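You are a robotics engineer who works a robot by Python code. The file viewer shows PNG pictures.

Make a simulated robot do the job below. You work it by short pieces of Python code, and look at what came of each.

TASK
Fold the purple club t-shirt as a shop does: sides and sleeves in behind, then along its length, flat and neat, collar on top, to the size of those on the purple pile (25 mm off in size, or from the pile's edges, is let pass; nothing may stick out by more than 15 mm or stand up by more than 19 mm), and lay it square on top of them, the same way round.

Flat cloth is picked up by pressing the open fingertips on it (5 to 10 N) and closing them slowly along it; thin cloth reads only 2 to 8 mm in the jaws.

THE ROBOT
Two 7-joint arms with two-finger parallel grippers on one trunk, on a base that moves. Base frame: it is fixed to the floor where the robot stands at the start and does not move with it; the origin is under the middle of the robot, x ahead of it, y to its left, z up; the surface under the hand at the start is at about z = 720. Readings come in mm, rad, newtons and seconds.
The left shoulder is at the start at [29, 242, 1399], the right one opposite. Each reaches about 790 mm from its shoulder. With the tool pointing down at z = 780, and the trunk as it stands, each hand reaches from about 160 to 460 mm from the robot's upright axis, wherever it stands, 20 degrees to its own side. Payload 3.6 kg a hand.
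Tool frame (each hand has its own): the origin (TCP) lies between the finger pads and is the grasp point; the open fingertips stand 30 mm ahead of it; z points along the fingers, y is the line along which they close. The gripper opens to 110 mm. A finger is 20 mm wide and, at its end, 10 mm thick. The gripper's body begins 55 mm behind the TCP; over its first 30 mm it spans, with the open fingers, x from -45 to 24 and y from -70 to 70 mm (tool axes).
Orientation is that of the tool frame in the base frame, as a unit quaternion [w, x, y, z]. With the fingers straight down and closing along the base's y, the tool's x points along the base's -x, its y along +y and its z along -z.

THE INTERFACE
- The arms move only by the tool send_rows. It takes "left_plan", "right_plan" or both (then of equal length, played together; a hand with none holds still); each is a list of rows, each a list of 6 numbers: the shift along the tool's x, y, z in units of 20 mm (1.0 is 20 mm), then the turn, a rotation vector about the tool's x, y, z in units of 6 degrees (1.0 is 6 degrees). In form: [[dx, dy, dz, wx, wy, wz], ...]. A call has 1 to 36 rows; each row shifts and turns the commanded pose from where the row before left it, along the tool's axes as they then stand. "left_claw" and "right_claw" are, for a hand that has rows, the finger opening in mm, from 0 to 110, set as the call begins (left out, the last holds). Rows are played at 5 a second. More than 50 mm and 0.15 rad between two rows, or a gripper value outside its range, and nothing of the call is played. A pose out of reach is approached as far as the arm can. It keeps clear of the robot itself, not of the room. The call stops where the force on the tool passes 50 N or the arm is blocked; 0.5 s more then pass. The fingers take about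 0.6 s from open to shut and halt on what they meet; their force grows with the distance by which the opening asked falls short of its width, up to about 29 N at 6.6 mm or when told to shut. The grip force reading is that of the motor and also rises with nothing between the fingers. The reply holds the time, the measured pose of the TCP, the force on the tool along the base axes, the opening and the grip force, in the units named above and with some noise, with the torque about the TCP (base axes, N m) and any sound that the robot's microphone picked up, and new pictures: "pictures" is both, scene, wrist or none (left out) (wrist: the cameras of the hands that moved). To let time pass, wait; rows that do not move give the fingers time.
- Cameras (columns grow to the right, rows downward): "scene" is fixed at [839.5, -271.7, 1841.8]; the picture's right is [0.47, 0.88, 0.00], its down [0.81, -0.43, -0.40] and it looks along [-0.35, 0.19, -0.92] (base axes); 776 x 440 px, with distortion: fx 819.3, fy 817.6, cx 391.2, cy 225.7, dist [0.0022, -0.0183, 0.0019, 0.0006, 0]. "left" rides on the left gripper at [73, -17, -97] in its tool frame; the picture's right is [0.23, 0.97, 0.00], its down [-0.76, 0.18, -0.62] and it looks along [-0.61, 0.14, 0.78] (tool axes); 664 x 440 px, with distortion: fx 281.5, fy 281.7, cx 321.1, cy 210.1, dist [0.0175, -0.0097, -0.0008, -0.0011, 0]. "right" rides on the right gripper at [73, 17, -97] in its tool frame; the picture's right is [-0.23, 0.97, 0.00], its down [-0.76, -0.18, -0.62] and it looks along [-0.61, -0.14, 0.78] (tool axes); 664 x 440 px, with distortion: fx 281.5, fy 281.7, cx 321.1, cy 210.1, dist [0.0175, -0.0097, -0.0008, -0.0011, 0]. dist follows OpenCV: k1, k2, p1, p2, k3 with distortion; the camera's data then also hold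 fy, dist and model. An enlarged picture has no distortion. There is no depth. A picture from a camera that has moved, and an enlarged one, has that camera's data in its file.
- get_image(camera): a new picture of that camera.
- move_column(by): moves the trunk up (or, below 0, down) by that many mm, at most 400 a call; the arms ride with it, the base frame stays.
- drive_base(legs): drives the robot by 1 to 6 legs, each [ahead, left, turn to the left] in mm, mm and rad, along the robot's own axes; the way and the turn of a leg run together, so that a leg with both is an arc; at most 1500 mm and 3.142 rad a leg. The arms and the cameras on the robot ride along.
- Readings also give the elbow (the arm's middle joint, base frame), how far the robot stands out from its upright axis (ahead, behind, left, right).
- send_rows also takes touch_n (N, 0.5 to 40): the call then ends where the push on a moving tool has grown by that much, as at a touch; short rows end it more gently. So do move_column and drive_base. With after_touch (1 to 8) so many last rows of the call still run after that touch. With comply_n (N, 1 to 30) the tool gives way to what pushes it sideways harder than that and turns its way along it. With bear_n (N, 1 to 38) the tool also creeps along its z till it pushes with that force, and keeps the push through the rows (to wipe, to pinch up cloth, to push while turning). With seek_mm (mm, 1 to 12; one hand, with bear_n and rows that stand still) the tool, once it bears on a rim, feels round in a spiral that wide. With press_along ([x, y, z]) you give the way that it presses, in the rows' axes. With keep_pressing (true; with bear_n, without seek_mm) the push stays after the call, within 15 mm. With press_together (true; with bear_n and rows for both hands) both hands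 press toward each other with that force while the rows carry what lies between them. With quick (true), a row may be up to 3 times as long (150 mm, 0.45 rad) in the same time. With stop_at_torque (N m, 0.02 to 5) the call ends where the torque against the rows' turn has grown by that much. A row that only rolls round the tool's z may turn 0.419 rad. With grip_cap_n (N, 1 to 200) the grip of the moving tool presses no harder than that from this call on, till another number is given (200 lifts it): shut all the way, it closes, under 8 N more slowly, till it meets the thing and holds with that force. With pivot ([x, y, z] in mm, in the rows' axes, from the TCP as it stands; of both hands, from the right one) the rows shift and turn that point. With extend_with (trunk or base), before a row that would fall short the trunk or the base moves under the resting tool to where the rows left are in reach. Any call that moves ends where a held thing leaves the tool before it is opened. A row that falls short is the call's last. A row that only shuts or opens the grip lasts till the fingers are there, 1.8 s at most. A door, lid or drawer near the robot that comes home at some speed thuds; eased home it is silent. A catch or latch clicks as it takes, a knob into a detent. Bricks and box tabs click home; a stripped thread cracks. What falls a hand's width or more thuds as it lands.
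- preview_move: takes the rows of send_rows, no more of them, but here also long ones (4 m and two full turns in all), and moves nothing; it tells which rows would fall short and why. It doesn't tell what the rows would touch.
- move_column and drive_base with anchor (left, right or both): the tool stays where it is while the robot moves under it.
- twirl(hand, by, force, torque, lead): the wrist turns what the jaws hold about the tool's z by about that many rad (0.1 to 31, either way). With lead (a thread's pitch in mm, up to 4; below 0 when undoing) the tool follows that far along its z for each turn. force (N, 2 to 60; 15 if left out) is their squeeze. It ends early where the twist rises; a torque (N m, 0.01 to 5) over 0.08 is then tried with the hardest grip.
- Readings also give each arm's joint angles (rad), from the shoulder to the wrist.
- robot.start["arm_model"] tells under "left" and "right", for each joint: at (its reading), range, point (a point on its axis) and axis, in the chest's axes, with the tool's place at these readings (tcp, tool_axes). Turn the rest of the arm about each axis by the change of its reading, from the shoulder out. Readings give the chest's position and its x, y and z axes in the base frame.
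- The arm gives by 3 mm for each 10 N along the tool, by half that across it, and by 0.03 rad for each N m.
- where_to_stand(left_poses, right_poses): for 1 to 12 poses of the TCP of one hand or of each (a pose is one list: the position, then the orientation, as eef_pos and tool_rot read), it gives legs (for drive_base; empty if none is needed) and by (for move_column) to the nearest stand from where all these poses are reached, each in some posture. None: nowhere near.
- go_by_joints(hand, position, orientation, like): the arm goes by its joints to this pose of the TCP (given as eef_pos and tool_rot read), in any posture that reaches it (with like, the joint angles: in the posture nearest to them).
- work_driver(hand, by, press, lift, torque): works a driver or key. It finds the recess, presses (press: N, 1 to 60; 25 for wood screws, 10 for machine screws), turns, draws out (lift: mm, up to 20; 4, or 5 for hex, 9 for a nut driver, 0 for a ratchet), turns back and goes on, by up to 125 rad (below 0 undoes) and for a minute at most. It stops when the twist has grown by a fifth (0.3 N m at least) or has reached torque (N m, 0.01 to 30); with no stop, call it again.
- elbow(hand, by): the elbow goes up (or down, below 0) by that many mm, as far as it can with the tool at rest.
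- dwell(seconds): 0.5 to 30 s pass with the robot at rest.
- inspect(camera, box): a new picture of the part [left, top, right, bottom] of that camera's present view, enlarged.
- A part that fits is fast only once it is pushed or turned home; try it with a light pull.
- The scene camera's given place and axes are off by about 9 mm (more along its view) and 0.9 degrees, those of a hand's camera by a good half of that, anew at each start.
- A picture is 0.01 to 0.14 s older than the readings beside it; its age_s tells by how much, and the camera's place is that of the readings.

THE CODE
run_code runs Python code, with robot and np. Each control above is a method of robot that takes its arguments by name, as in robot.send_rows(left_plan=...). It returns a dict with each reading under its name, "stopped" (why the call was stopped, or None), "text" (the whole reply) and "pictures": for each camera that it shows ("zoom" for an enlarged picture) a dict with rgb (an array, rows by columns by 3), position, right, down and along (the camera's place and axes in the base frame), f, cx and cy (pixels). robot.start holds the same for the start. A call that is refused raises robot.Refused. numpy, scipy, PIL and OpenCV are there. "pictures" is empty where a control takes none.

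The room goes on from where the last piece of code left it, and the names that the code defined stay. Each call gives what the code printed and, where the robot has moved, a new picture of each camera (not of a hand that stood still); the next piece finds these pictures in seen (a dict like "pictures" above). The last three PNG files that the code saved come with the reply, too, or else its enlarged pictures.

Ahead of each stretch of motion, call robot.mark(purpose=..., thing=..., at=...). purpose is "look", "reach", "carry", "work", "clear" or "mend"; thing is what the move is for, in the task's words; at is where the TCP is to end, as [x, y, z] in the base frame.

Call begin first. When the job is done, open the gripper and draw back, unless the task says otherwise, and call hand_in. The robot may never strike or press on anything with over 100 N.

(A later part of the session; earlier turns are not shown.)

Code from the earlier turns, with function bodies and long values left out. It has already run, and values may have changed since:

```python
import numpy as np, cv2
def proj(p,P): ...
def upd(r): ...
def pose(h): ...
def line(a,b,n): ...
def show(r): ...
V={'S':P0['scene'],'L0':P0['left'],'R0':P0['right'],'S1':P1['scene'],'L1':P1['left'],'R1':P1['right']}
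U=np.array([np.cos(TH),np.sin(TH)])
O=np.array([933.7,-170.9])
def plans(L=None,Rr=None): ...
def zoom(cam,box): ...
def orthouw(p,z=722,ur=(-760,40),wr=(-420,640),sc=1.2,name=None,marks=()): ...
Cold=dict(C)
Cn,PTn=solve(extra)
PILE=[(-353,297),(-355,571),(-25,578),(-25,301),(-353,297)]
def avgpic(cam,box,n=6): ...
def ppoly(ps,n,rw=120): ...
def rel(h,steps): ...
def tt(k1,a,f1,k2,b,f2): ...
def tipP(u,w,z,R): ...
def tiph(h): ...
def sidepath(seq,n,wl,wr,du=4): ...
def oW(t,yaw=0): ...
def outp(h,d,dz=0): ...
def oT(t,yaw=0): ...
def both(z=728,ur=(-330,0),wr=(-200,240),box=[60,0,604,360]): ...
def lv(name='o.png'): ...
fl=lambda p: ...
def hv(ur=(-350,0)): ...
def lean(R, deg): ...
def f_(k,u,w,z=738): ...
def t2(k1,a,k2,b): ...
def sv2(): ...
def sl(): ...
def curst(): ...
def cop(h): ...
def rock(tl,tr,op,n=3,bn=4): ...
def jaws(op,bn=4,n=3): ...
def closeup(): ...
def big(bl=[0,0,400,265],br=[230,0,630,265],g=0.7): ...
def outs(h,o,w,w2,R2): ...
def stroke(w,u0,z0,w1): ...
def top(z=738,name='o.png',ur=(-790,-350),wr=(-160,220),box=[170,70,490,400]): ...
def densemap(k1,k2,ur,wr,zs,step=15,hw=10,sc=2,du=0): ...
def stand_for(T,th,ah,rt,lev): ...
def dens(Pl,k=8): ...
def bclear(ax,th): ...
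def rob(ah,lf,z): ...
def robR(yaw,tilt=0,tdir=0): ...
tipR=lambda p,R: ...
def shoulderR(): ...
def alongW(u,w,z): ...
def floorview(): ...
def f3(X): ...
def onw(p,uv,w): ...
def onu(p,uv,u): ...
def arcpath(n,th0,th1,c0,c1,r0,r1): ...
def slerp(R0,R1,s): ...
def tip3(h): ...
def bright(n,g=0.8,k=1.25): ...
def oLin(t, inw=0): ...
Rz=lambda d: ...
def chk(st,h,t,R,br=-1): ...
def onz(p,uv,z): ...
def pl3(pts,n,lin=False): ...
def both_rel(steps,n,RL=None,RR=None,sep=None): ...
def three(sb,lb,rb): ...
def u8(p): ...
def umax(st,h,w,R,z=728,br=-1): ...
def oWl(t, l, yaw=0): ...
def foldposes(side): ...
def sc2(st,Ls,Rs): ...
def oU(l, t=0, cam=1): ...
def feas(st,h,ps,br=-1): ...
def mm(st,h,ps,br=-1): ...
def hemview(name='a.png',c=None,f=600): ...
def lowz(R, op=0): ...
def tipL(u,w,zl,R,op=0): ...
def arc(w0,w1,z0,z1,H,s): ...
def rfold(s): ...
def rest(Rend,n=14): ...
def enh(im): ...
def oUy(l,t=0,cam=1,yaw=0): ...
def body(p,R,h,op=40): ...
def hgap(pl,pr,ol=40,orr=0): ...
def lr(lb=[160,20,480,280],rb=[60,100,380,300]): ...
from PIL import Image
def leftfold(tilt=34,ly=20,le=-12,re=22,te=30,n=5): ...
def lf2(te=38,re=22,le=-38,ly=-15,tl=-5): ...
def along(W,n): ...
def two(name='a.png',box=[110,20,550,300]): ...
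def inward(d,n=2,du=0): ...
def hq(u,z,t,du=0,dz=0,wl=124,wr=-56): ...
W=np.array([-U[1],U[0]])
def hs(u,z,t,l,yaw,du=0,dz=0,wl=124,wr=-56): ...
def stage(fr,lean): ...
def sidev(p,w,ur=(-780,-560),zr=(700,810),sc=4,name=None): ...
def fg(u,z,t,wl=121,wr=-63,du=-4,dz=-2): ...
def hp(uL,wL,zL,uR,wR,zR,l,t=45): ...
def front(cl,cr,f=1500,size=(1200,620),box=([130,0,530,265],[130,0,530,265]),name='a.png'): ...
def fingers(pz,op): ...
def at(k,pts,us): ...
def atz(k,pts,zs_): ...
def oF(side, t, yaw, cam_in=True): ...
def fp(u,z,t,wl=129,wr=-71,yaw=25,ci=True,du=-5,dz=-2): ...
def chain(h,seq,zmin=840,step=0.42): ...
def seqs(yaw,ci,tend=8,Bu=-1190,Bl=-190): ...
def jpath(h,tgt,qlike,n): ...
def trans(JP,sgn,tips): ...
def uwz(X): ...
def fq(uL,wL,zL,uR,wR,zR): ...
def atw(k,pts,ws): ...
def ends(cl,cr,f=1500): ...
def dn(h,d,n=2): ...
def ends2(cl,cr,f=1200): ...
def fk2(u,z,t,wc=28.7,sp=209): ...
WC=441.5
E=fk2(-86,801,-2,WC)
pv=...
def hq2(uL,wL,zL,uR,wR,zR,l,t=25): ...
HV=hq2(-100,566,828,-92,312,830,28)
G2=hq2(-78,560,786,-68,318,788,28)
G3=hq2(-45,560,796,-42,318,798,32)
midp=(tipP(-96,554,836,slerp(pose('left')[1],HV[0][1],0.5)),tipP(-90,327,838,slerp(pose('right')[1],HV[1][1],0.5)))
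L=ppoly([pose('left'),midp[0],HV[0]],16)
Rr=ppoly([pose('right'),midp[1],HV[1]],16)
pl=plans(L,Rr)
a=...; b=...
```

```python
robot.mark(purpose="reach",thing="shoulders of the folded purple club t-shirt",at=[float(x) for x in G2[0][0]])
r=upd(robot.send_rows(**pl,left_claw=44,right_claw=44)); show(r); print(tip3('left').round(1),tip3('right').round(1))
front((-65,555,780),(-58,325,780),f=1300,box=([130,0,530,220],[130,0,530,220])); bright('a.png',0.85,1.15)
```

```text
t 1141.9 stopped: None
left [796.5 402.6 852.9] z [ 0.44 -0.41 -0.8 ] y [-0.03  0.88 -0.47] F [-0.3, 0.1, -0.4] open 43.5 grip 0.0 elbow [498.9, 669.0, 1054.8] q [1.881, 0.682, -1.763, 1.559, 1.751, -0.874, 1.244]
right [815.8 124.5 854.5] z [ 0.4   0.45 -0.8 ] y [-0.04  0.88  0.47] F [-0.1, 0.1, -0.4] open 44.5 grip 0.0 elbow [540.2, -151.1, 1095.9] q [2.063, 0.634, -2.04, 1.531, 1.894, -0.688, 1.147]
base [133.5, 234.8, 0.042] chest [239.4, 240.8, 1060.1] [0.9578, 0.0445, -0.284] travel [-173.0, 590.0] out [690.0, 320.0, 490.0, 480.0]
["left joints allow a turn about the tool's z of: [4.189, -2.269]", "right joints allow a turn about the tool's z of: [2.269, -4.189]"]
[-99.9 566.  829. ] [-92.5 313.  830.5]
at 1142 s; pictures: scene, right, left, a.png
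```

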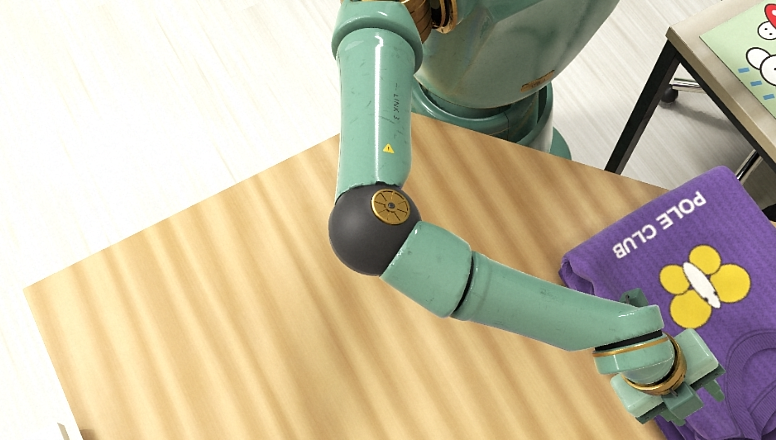

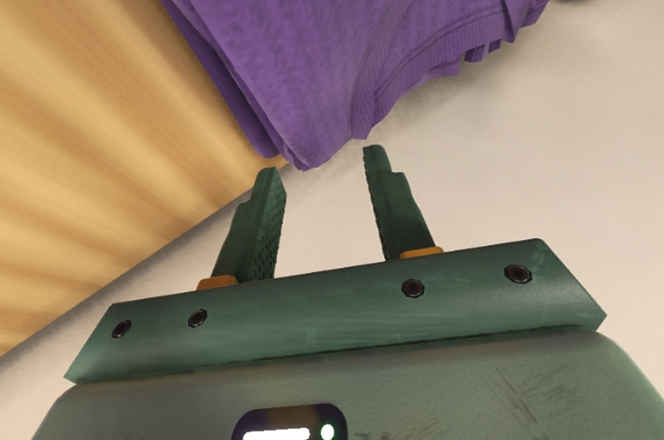

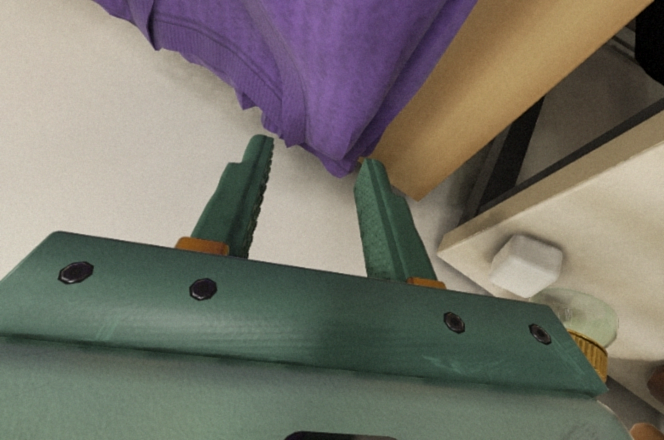

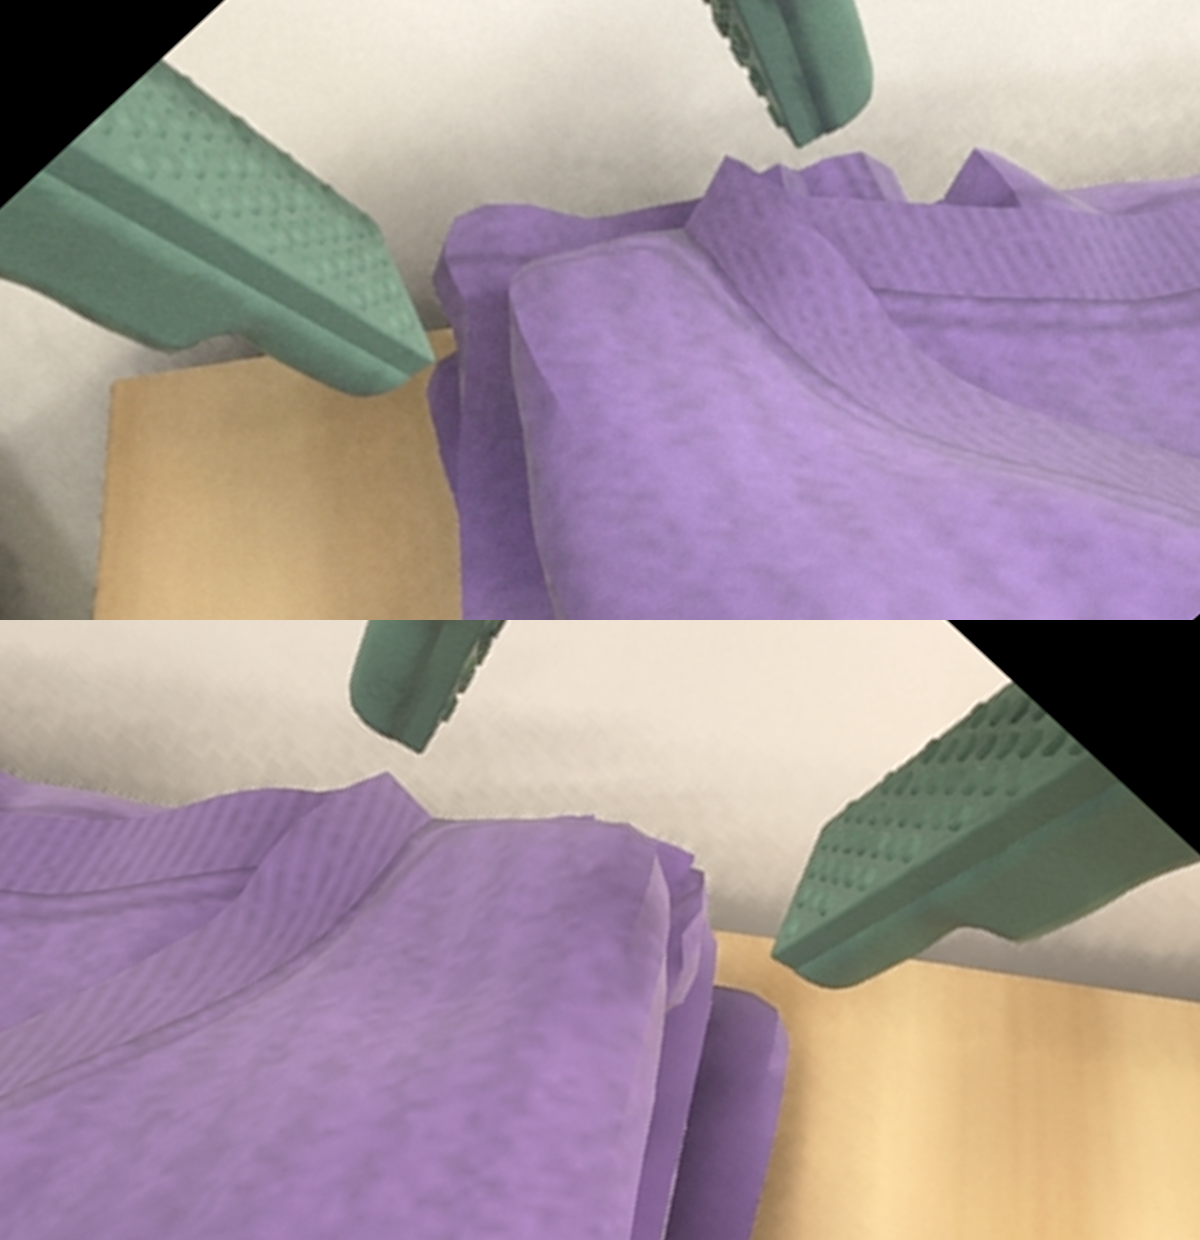

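```python
s=np.array([664/1000,441/1000])
for nm,a,b in (('L shoulder',(595,388),(515,272)),('L neck seam',(598,540),(688,230)),('L hem corner',(750,378),(485,205)),('L hem side',(718,303),(435,272)),('L tip',(627,615),(727,157))): print(nm,tt('lA',np.array(a)*s,1,'L',b,1))
for nm,a,b in (('R shoulder',(365,440),(657,232)),('R neck seam',(368,607),(432,198)),('R hem corner',(300,392),(703,252)),('R tip',(352,668),(388,152))): print(nm,tt('rA',np.array(a)*s,1,'R',b,1))
def sweep(pa_,pb_,ur,wr,zs_,sc=2,win=21,hp=3):
    us=np.arange(ur[1],ur[0],-1/sc); ws=np.arange(wr[1],wr[0],-1/sc); A,B=np.meshgrid(us,ws,indexing='ij'); XY=O+A.reshape(-1,1)*U+B.reshape(-1,1)*W
    gs=[np.log(np.asarray(p['rgb'],np.float32).sum(2)+20) for p in (pa_,pb_)]; out=[]
    for z in zs_:
        im=[];ok=np.ones(A.shape,bool)
        for p,g in zip((pa_,pb_),gs):
            uv=proj(p,np.c_[XY,np.full(len(XY),z)]).astype(np.float32); x=uv[:,0].reshape(A.shape); y=uv[:,1].reshape(A.shape)
            ok&=(x>2)&(y>2)&(x<g.shape[1]-3)&(y<g.shape[0]-3)
            t=cv2.remap(g,x,y,cv2.INTER_LINEAR,borderMode=cv2.BORDER_REPLICATE); t=cv2.GaussianBlur(t,(0,0),0.6*sc)-cv2.GaussianBlur(t,(0,0),hp*sc); t=t/np.sqrt(cv2.GaussianBlur(t*t,(0,0),3*sc)+1e-6); im.append(t)
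        k=win*sc/4; f=lambda a:cv2.GaussianBlur(a,(0,0),k)
        n=f(im[0]*im[1])/np.sqrt(f(im[0]**2)*f(im[1]**2)+1e-9); n[~ok]=-1; out.append(n)
    out=np.array(out); return np.array(zs_)[out.argmax(0)],out.max(0),us,ws
def table(Z,C,us,ws,uu,ww,th=0.3):
    print('      '+' '.join('%4d'%w for w in ww))
    for u in uu:
        i=np.argmin(abs(us-u)); print('%5d '%u+' '.join(('%4d'%Z[i,j] if C[i,j]>th else '   .') for j in [np.argmin(abs(ws-w)) for w in ww]))
Z,C,us,ws=sweep(V['lA'],V['l'],(-160,-10),(430,600),np.arange(752,812,1.),win=14); table(Z,C,us,ws,range(-30,-150,-10),range(585,440,-10))
Z,C,us,ws=sweep(V['rA'],V['r'],(-160,-10),(280,450),np.arange(752,812,1.),win=14); table(Z,C,us,ws,range(-30,-150,-10),range(435,290,-10))
```

```text
L shoulder ([-61.1, 567.1, 787.1], [[-0.0, -1.0], [1.4, -1.5]])
L neck seam ([-46.3, 534.8, 778.8], [[-0.0, -1.0], [1.5, -1.9]])
L hem corner ([-21.3, 567.0, 770.6], [[-0.4, 4.9], [-6.2, 6.5]])
L hem side ([-35.2, 577.1, 769.1], [[0.0, -0.4], [0.5, -0.5]])
L tip ([-33.6, 524.2, 783.5], [[-0.0, -0.3], [0.6, -0.8]])
R shoulder ([-52.5, 315.8, 791.4], [[-0.0, 5.7], [7.9, 8.8]])
R neck seam ([-32.8, 360.9, 777.3], [[0.0, 4.7], [7.0, 9.1]])
R hem corner ([-37.5, 310.8, 778.1], [[0.0, 3.1], [4.1, 4.5]])
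R tip ([-22.1, 373.5, 779.0], [[0.0, 3.5], [5.2, 7.3]])
       585  575  565  555  545  535  525  515  505  495  485  475  465  455  445
  -30  763  764  786  811    .  759  780  760  767  809  779  764  772  766  770
  -40  799  762  787  755  781  779  796  798  775  773  782  780  776  775  784
  -50  790  810  807  784  783  793  793  799  805  794  804  772  776  809  767
  -60  796  752  786  785  755  784  791  775  807  769  758  758  770  771  763
  -70  772  784  790  790  757  785  781  779  803  776  767  766  788  763  763
  -80  800  784  791  792  755  786  787  764  778  800  811  772  806  763  811
  -90  796  782  790  794  787    .    .    .  755  765  771  770  769  771  775
 -100  796  781  784  793  788  756    .  770  758    .  771  775  774  771  770
 -110  797  783  784  790    .    .  809  797  806  801  800  799  765  764    .
 -120  778  783  778  794  801  799  790  785  778    .  772  779  778  805    .
 -130  782  783  785  790  794  789  787  785  785  796  776    .  811    .    .
 -140  784  784  788  788  793  788  787  786  782  803    .    .    .    .    .
       435  425  415  405  395  385  375  365  355  345  335  325  315  305  295
  -30  770  770  810  757  755  753  752  783  776  787  779  781  756  807    .
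  -40  790  775  799  764  765  765  791  758  760  761  789  790  787  774  778
  -50  789  788  771  759    .  802  780  798  760  780  786  758  754    .  757
  -60  773  773  800  778  780  804  806  806  762  791  786  778  778    .  795
  -70  773  773  775  777  786    .  806  766  773  792  785  783  761  777  773
  -80  810  802    .  809  803  758  764  767  752  754  781  782  758  774  773
  -90  785  784  784  784    .  759  765  765  769  798  781  784  758  771  772
 -100  790  783  784  785  760  761  765  811  795  799  781  787  760  772  769
 -110  774  776  779  781  766  810  793  771  777  801  786  786  761  772  762
 -120    .  796    .    .  765  791  793  775  777  778  804  786  785  788  762
 -130    .    .    .    .  790  791  753  792  797  811  804  805  805  788  761
 -140    .    .    .    .    .    .  788  778  782  784    .  786  787  787  760
at 1142 s; pictures: none, as the robot has not moved
```

```python
G2=hq2(-77,555,782,-67,327,780,4,18)
mid=hq2(-82,558,803,-73,323,803,8,20)
L=ppoly([pose('left'),mid[0],G2[0]],9); Rr=ppoly([pose('right'),mid[1],G2[1]],9)
print(min(hgap(a,b,44,44) for a,b in zip(L,Rr)),fingers(G2[0],44),fingers(G2[1],44))
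pl=plans(L,Rr); pv=robot.preview_move(**pl); print(pv['text'][:300])
G3=hq2(-45,555,796,-42,327,795,4,18); print(robot.preview_move(**plans(L+[G3[0]],Rr+[G3[1]]))['text'][:400])
if pv['text'].startswith('every row'):
    r=upd(robot.send_rows(**pl,touch_n=3)); print(r['stopped'],tip3('left').round(1),tip3('right').round(1),r['left_wrist_force'],r['right_wrist_force'])
    front((-70,555,782),(-60,327,780),f=1500,box=([190,40,450,220],[190,40,450,220])); bright('a.png',0.85,1.15)
```

```text
98.92740338242511 [[-67.0, 533.0, 787.0], [-87.0, 533.0, 780.0], [-67.0, 577.0, 784.0], [-87.0, 577.0, 777.0]] [[-57.0, 305.0, 782.0], [-77.0, 305.0, 775.0], [-57.0, 349.0, 785.0], [-77.0, 349.0, 778.0]]
every row is in reach
every row is in reach
None [-77.1 555.  782.1] [-66.2 325.4 779.3] [-0.2, 0.2, -0.2] [0.0, -0.3, -0.1]
Traceback (most recent call last):
  File "code457", line 4, in front
    V['l']=u8(avgpic('left',box[0],3)); V['r']=u8(avgpic('right',box[1],3))
              ~~~~~~^^^^^^^^^^^^^^^^^
  File "code94", line 2, in avgpic
    ps=[zoom(cam,box) for _ in range(n)]; p=dict(ps[0]); p['rgb']=np.mean([q['rgb'].astype(np.float32) for q in ps],0); return p
        ~~~~^^^^^^^^^
  File "code34", line 4, in zoom
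    z=robot.inspect(camera=cam,box=box)['pictures']['zoom']; return cp(z,cam)
                                                                    ~~^^^^^^^
  File "code11", line 2, in cp
    def cp(p,cam): return corr(p,C[cam])
                                 ~^^^^^
IndexError: only integers, slices (`:`), ellipsis (`...`), numpy.newaxis (`None`) and integer or boolean arrays are valid indices
at 1146 s; pictures: scene, right, left, 2551_zoom.png
```

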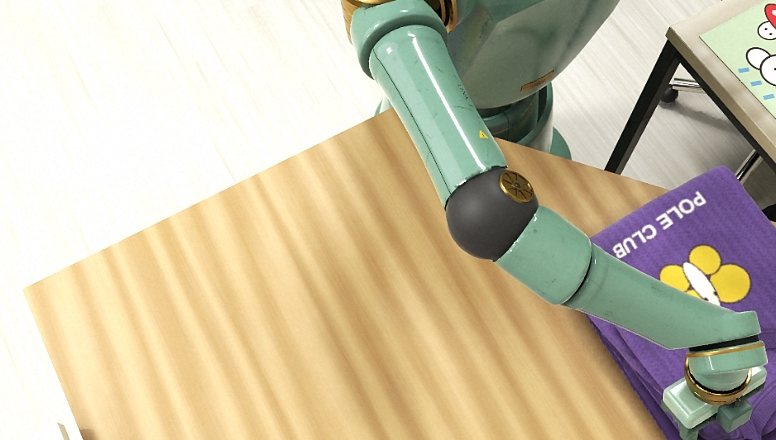

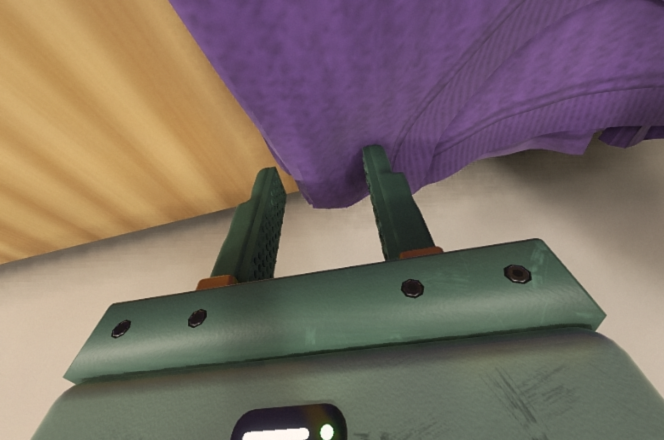

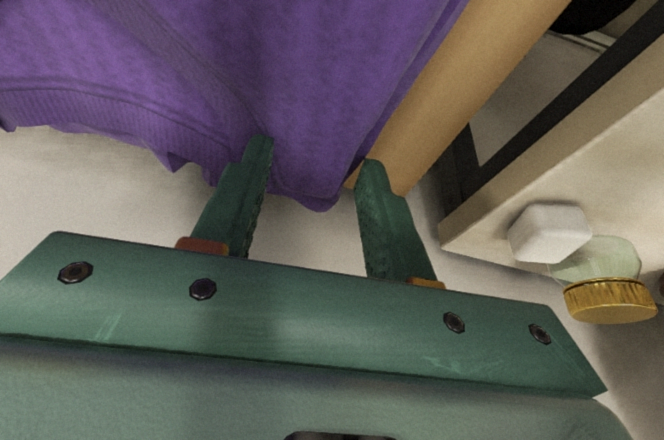

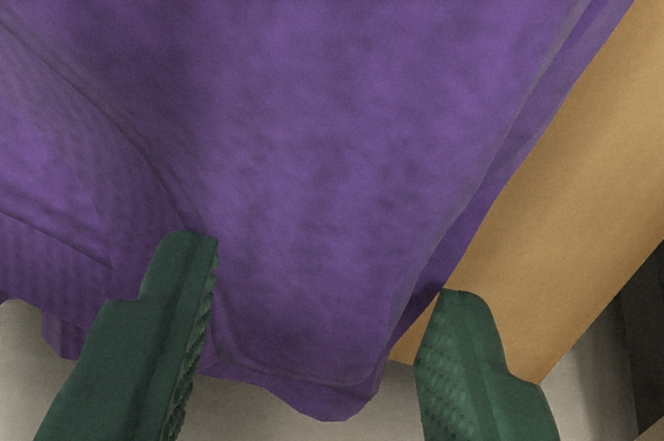

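```python
print(type(Cn),type(Cold)); print({k:np.round(v,4).tolist() for k,v in Cn.items()}); print({k:np.round(v,4).tolist() for k,v in Cold.items()})
C=dict(Cn); C['scene']=Cold['scene']
# check: a fresh scene picture must give the same corrected camera as the stored one
q=zoom('scene',[500,150,776,440]); print(np.abs(q['position']-V['s']['position']).max(),np.abs(np.array(q['along'])-V['s']['along']).max())
def tool_off(p,pz): return (pz[1].T@(p['position']-pz[0])).round(2)
print(tool_off(zoom('left',[190,40,450,220]),pose('left')),tool_off(zoom('right',[190,40,450,220]),pose('right')))
front((-70,555,782),(-60,327,780),f=1500,box=([190,40,450,220],[190,40,450,220])); bright('a.png',0.85,1.15)
```

```text
<class 'dict'> <class 'dict'>
{'scene': [-0.0053, 0.0191, 0.0083, -3.1289, 5.6308, 7.9844], 'left': [0.0045, -0.0157, -0.0014, 1.5409, 1.7838, 4.9487], 'right': [-0.0028, -0.0002, -0.0039, -0.2952, -1.6682, -3.6344]}
{'scene': [-0.0048, 0.0183, 0.007, -4.9859, 3.7018, 3.7205], 'left': [0.002, -0.0128, -0.0011, 2.5057, 4.6457, 3.5977], 'right': [-0.0018, -0.0014, -0.0048, -2.5377, -0.3891, -6.6708]}
0.0 0.0
[ 69.32 -15.13 -93.57] [ 75.47  17.66 -99.26]
at 1146 s; pictures: a.png
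```

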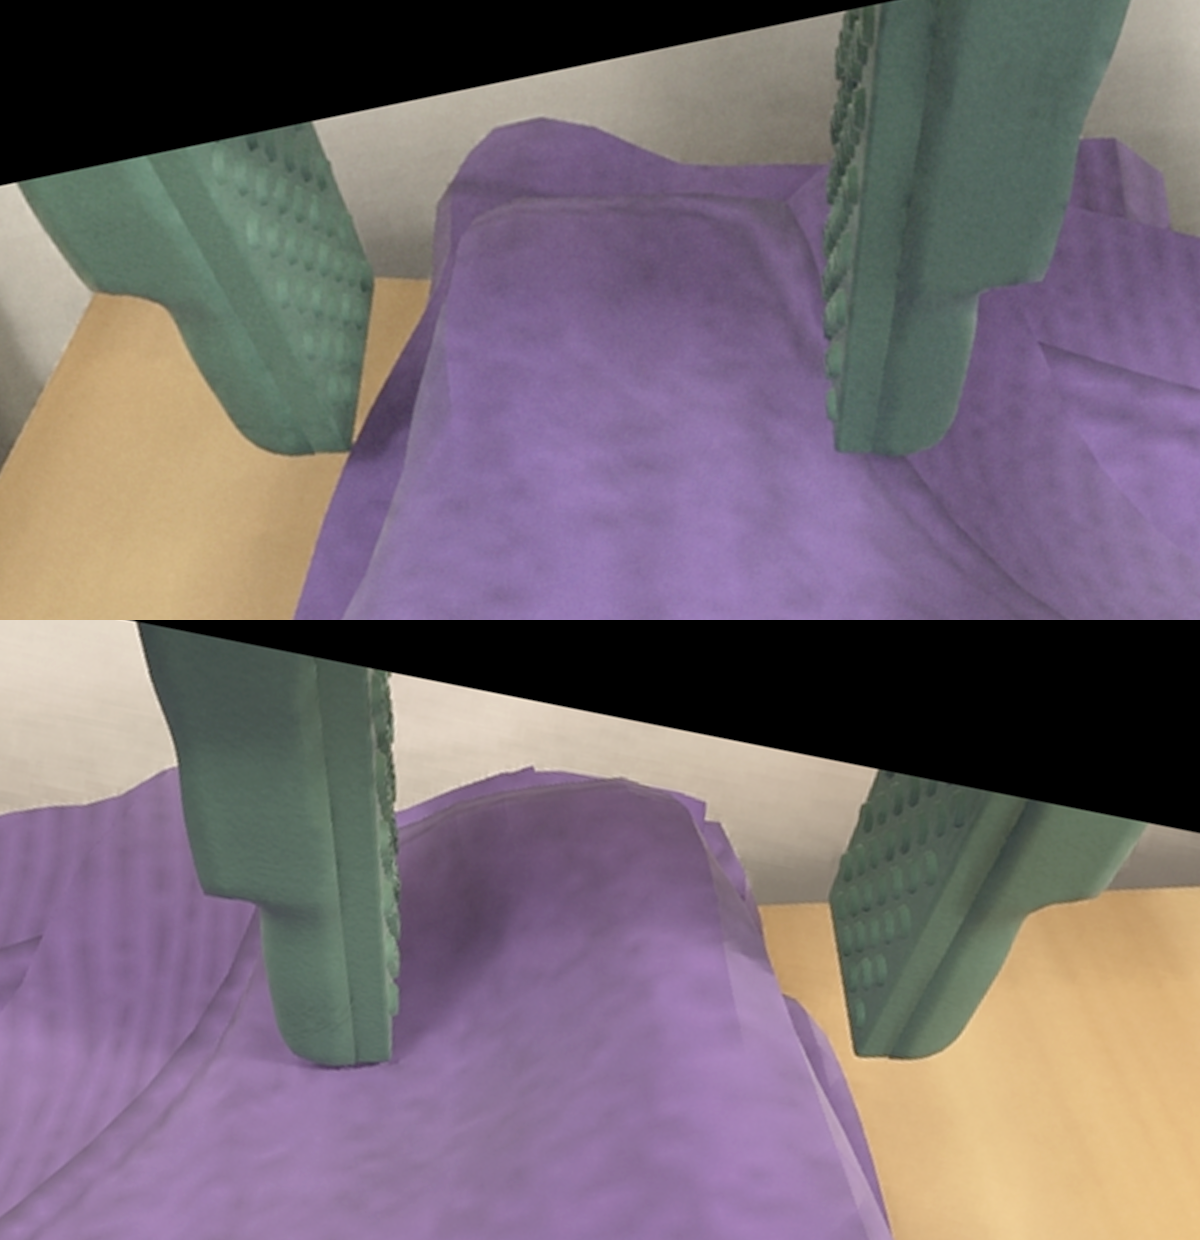

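```python
robot.mark(purpose="work",thing="top layer of the folded purple club t-shirt: draw the shoulders level with the hem",at=[float(x) for x in G3[0][0]])
r=upd(robot.send_rows(left_plan=rel('left',[(0,0,-3.5)])+[[0]*6]*5,right_plan=rel('right',[(0,0,-1)])+[[0]*6]*5,left_claw=0,right_claw=0,grip_cap_n=25))
print(r['stopped'],tip3('left').round(1),tip3('right').round(1),r['left_opening'],r['right_opening'],r['left_grip_force'],r['right_grip_force'],r['left_wrist_force'],r['right_wrist_force'])
front((-70,555,780),(-60,327,778),f=1500,box=([190,40,450,220],[190,40,450,220])); bright('a.png',0.85,1.15)
```

```text
None [-76.7 554.8 778.7] [-65.9 325.6 779.2] 4.6 3.8 28.8 23.7 [-0.3, -0.9, 0.0] [-0.4, 0.5, 0.1]
at 1147 s; pictures: scene, right, left, a.png
```

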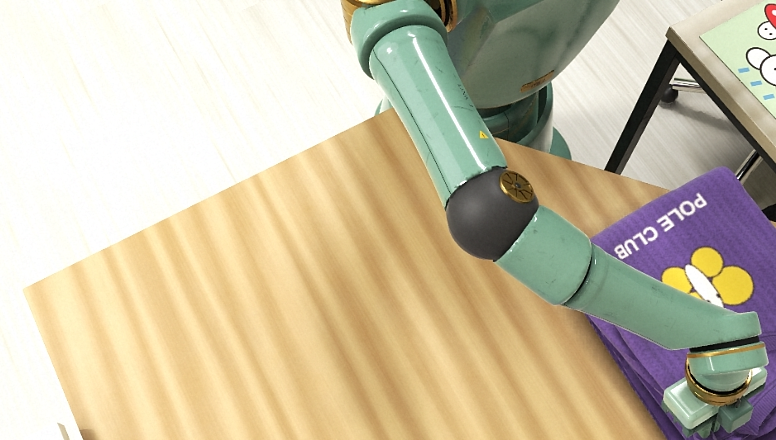

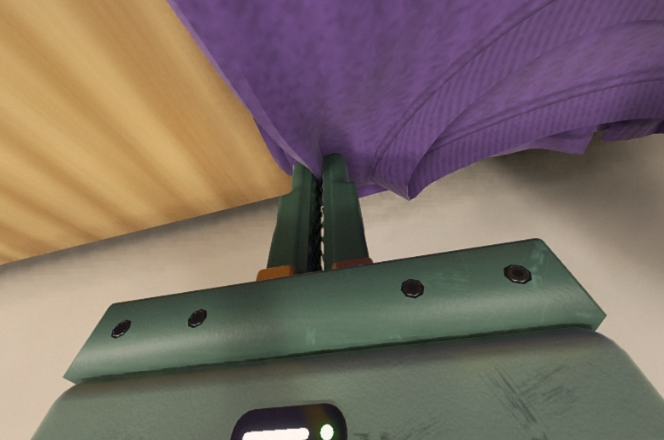

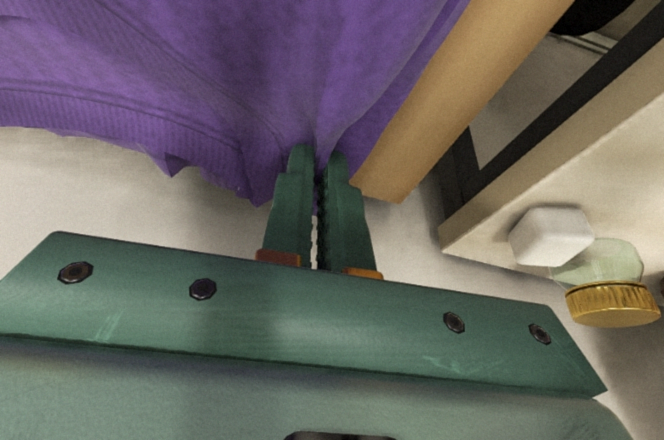

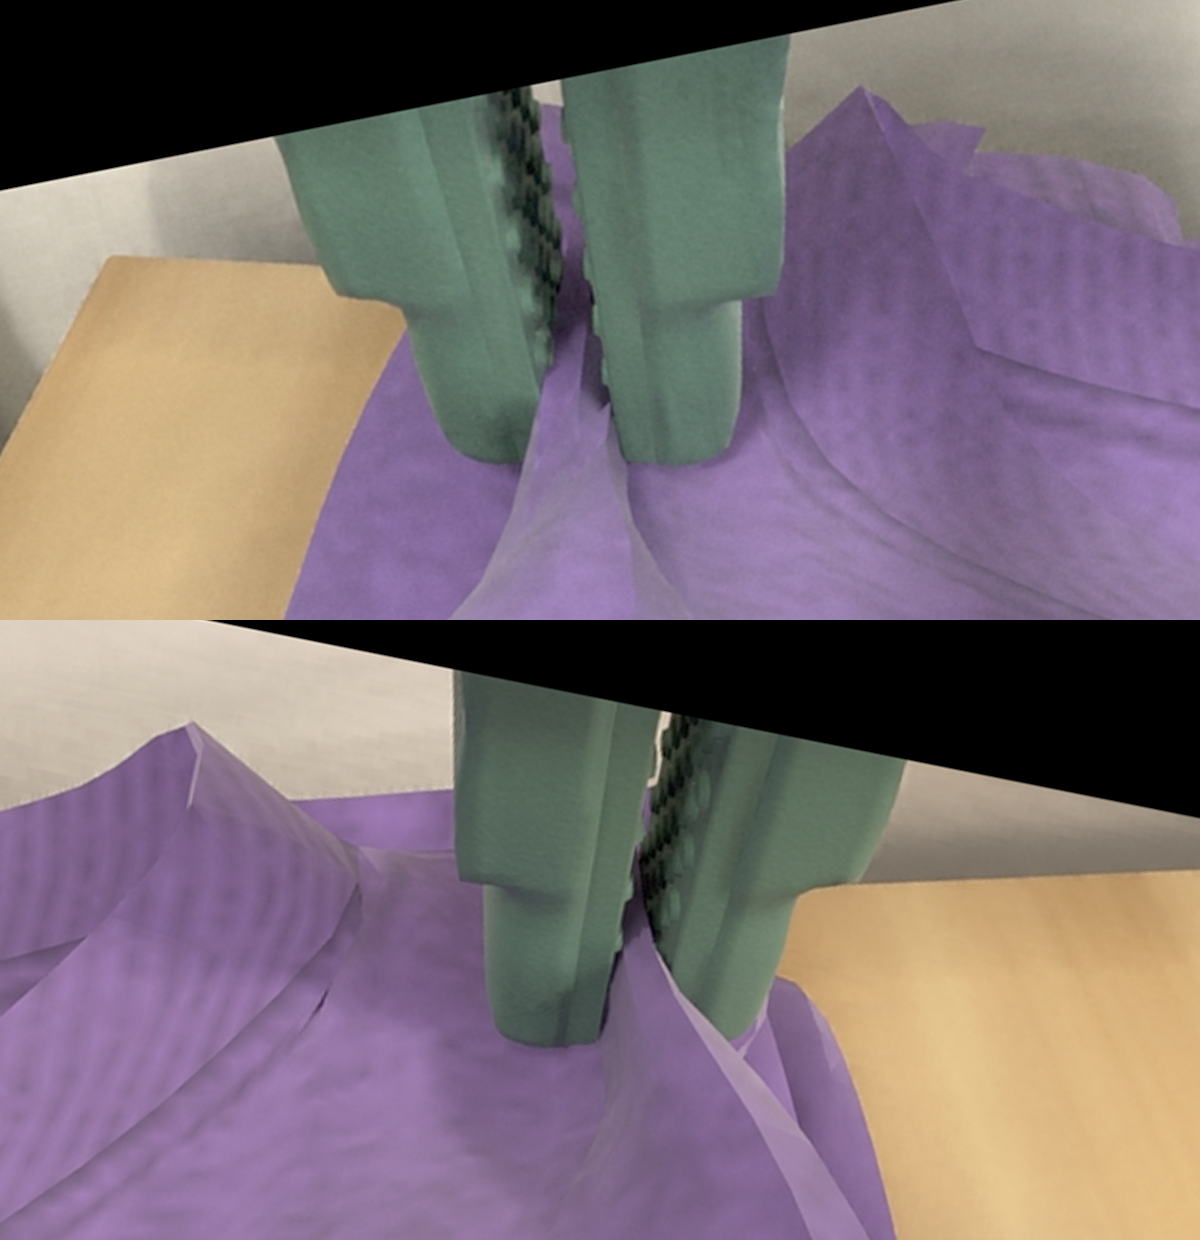

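```python
zs0=u8(avgpic('scene',[500,150,776,440],3))
stL=[(1,-0.7,6),(3,-0.7,6),(5,0,3),(6,0,1),(6,0,0),(4,0,0)]; stR=[(1,0.7,6),(2.5,0.7,6),(4,0,3),(5,0,1),(4.5,0,0),(3,0,0)]
pl=dict(left_plan=rel('left',stL),right_plan=rel('right',stR)); pv=robot.preview_move(**pl); print(pv['text'][:300])
if pv['text'].startswith('every row'):
    r=upd(robot.send_rows(**pl))
    print(r['stopped'],tip3('left').round(1),tip3('right').round(1),r['left_opening'],r['right_opening'],r['left_wrist_force'],r['right_wrist_force'])
    front((-50,550,785),(-42,332,783),f=1000,box=([140,0,500,240],[140,0,500,240])); bright('a.png',0.85,1.15)
    zs=u8(avgpic('scene',[500,150,776,440],3)); V['s']=zs
    Image.fromarray(np.hstack([orthouw(q,z=785,ur=(-400,-120),wr=(260,600),sc=2,marks=[PILE]) for q in (zs0,zs)])).save('o.png'); bright('o.png',0.8,1.1)
```

```text
every row is in reach
None [-52.  553.4 793.8] [-45.7 327.1 794.6] 4.5 3.8 [-0.5, -0.5, -0.7] [-0.5, 0.1, -0.6]
at 1149 s; pictures: scene, right, left, a.png, o.png
```

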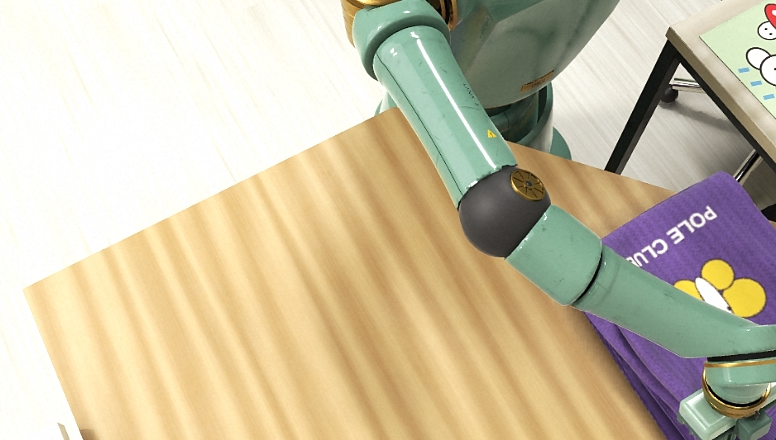

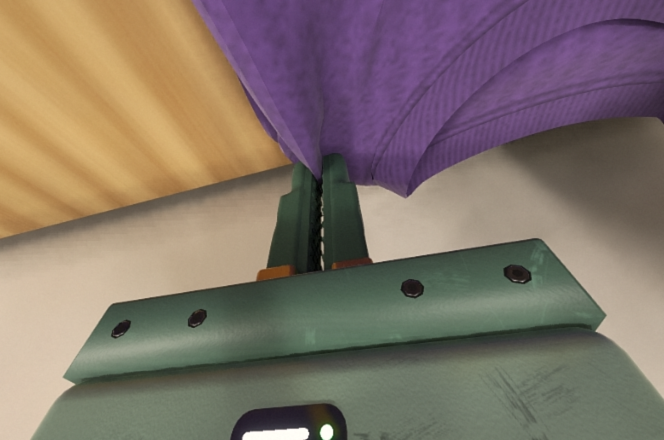

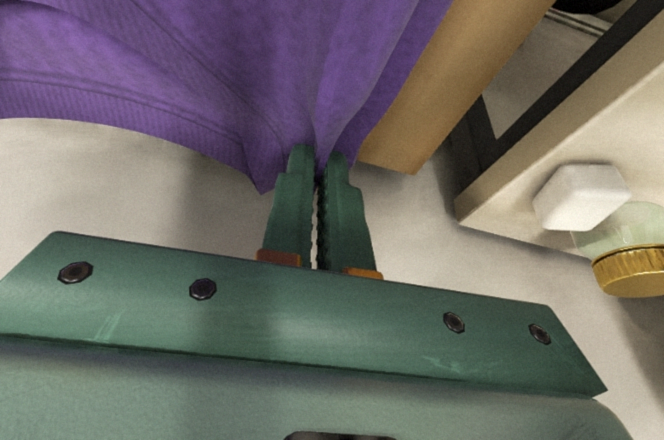

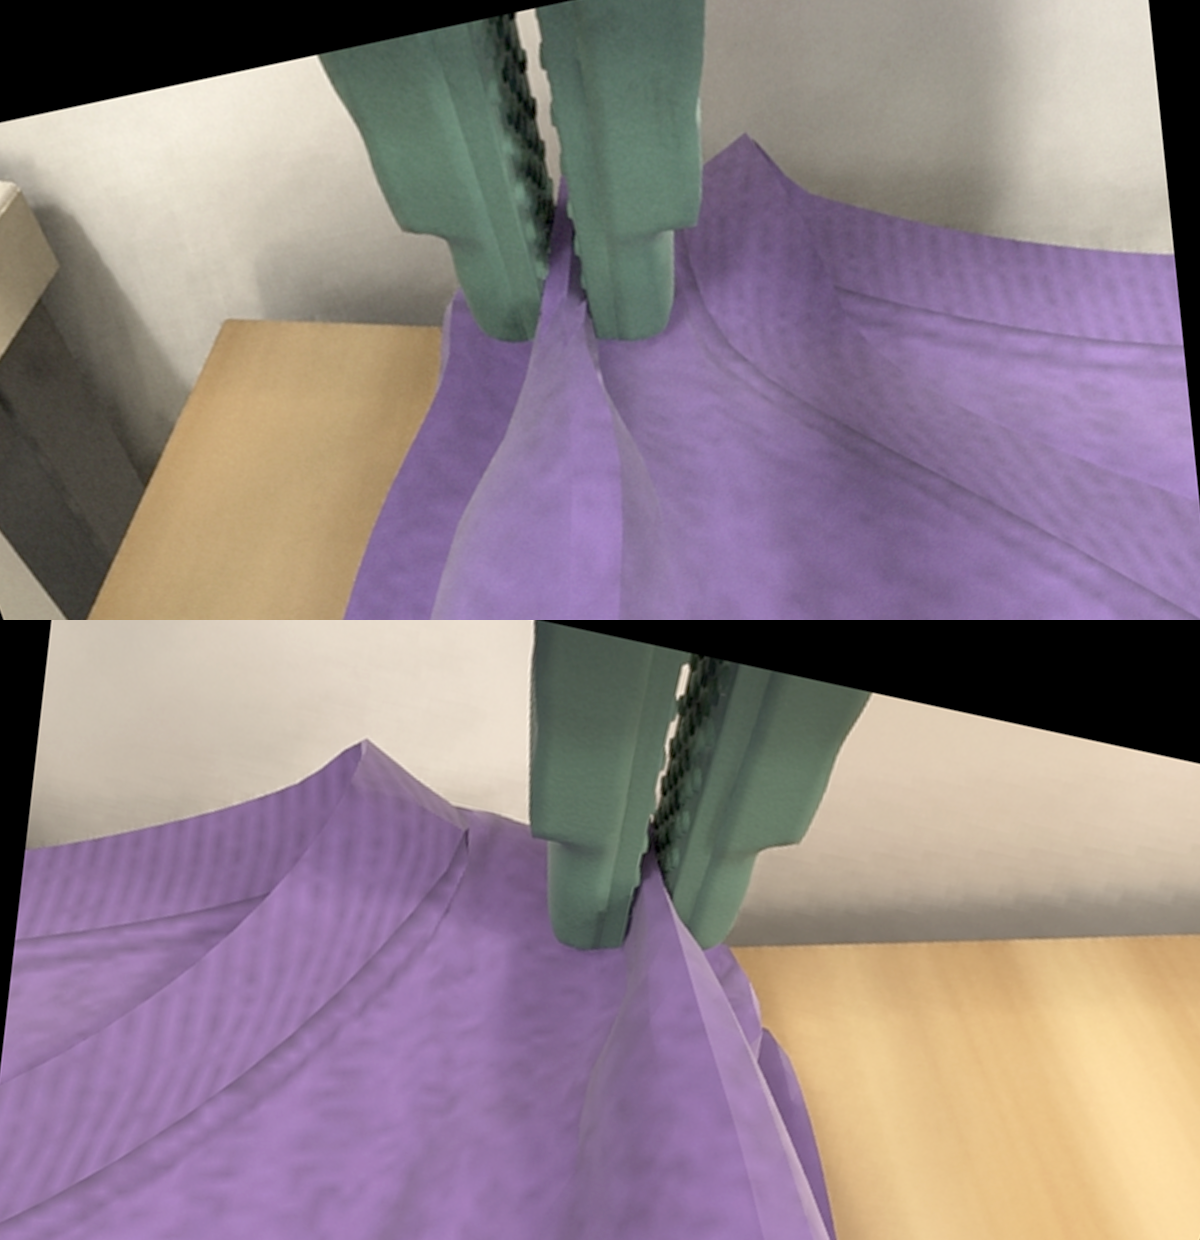

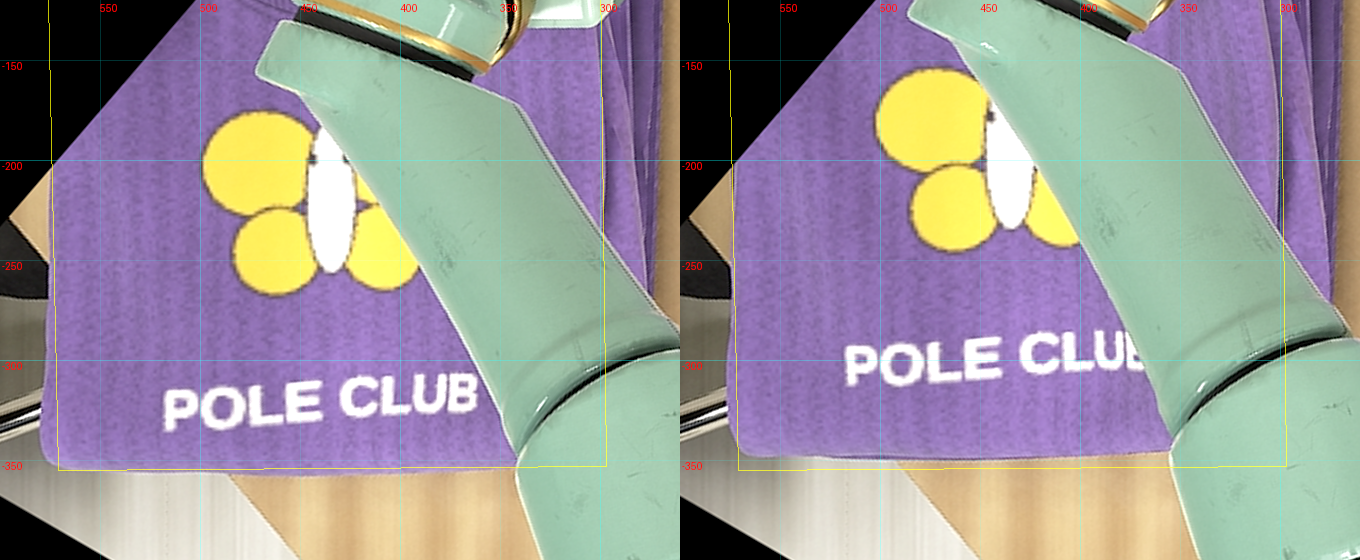

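```python
stL=[(3,0.3,-2),(3,0.4,-4),(1,0.3,-4)]; stR=[(1,-0.3,-2),(1,-0.4,-5),(0.5,-0.3,-5)]
pl=dict(left_plan=rel('left',stL),right_plan=rel('right',stR)); pv=robot.preview_move(**pl); print(pv['text'][:300])
r=upd(robot.send_rows(**pl)); print(r['stopped'],tip3('left').round(1),tip3('right').round(1),r['left_wrist_force'],r['right_wrist_force'])
UP=hq2(-75,575,850,-70,305,850,12,22)
robot.mark(purpose="clear",thing="folded purple club t-shirt on the pile",at=[float(x) for x in UP[0][0]])
tl,tr=tip3('left'),tip3('right')
a=hq2(tl[0],tl[1]+1,tl[2]+8,tr[0],tr[1]-1,tr[2]+8,4,18); b=hq2(tl[0]-5,tl[1]+4,tl[2]+32,tr[0]-5,tr[1]-4,tr[2]+32,6,19)
L=[pose('left')]+line(pose('left'),a[0],2)+ppoly([a[0],b[0],UP[0]],7); Rr=[pose('right')]+line(pose('right'),a[1],2)+ppoly([a[1],b[1],UP[1]],7)
pl=plans(L,Rr); pv=robot.preview_move(**pl); print(pv['text'][:300])
if pv['text'].startswith('every row'):
    r=upd(robot.send_rows(**pl,left_claw=50,right_claw=50)); print(r['stopped'],tip3('left').round(1),tip3('right').round(1),r['left_opening'],r['right_opening'])
    V['l']=u8(avgpic('left',[100,0,500,200],4)); V['r']=u8(avgpic('right',[150,0,550,200],4)); V['lB']=V['l']; V['rB']=V['r']
    a=orthouw(V['l'],z=782,ur=(-150,30),wr=(260,620),sc=3.4,marks=[PILE]); b=orthouw(V['r'],z=782,ur=(-150,30),wr=(260,620),sc=3.4,marks=[PILE])
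    Image.fromarray(np.vstack([a,b])).save('o.png'); bright('o.png',0.7,1.2)
```

```text
every row is in reach
None [-45.  554.3 784.3] [-43.4 326.1 783.3] [-0.8, -0.8, -0.4] [-0.2, 0.3, -0.1]
every row is in reach
None [-75.  575.7 849.7] [-70.3 305.  849.1] 50.2 49.9
at 1153 s; pictures: scene, right, left, o.png
```

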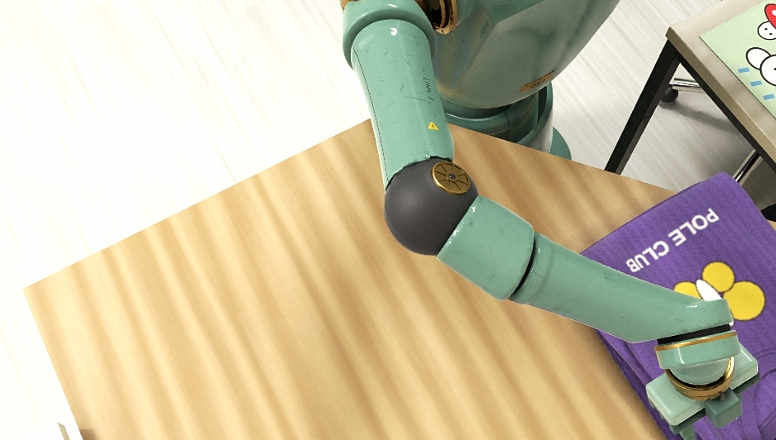

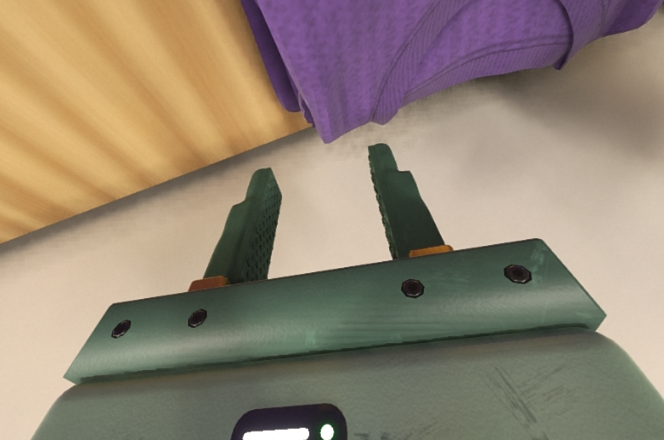

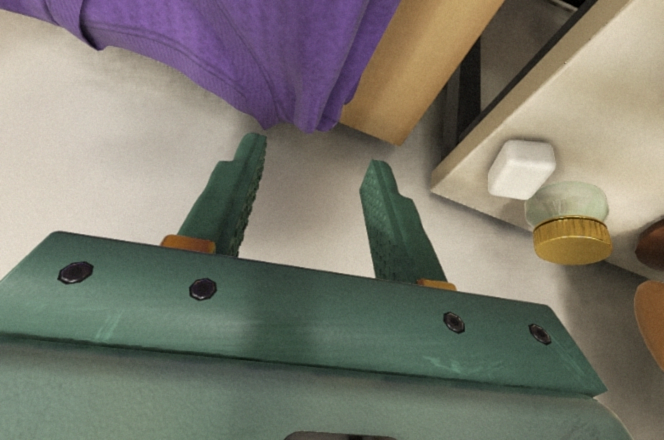

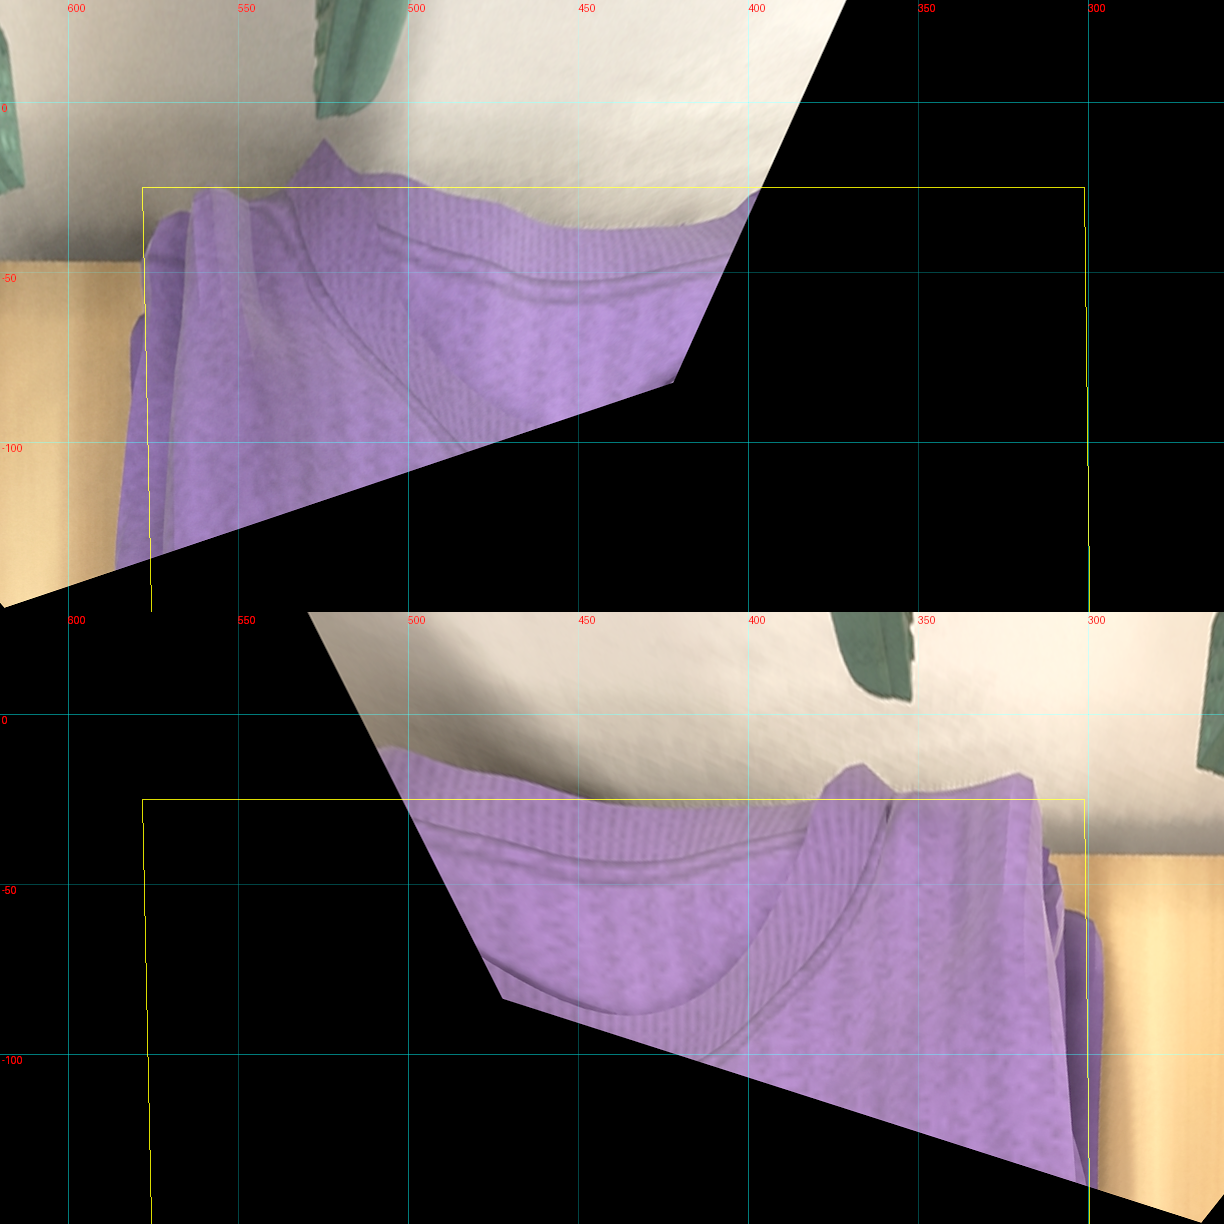

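```python
BK=hq2(-310,560,1000,-305,320,1000,14,-2)
mid=hq2(-160,572,925,-155,308,925,14,12)
L=ppoly([pose('left'),mid[0],BK[0]],14); Rr=ppoly([pose('right'),mid[1],BK[1]],14)
pl=plans(L,Rr); pv=robot.preview_move(**pl); print(pv['text'][:500],min(hgap(a,b,50,50) for a,b in zip(L,Rr)))
if pv['text'].startswith('every row'):
    robot.mark(purpose="clear",thing="folded purple club t-shirt on the pile",at=[float(x) for x in BK[0][0]])
    r=upd(robot.send_rows(**pl,left_claw=100,right_claw=100)); print(r['stopped'],tip3('left').round(1),tip3('right').round(1),r['left_elbow'],r['right_elbow'])
```

```text
every row is in reach 144.58688064188937
None [-311.   560.6  999.8] [-304.3  320.3 1000.2] [450.1, 675.0, 1197.2] [481.2, -167.0, 1212.8]
at 1156 s; pictures: scene, right, left
```

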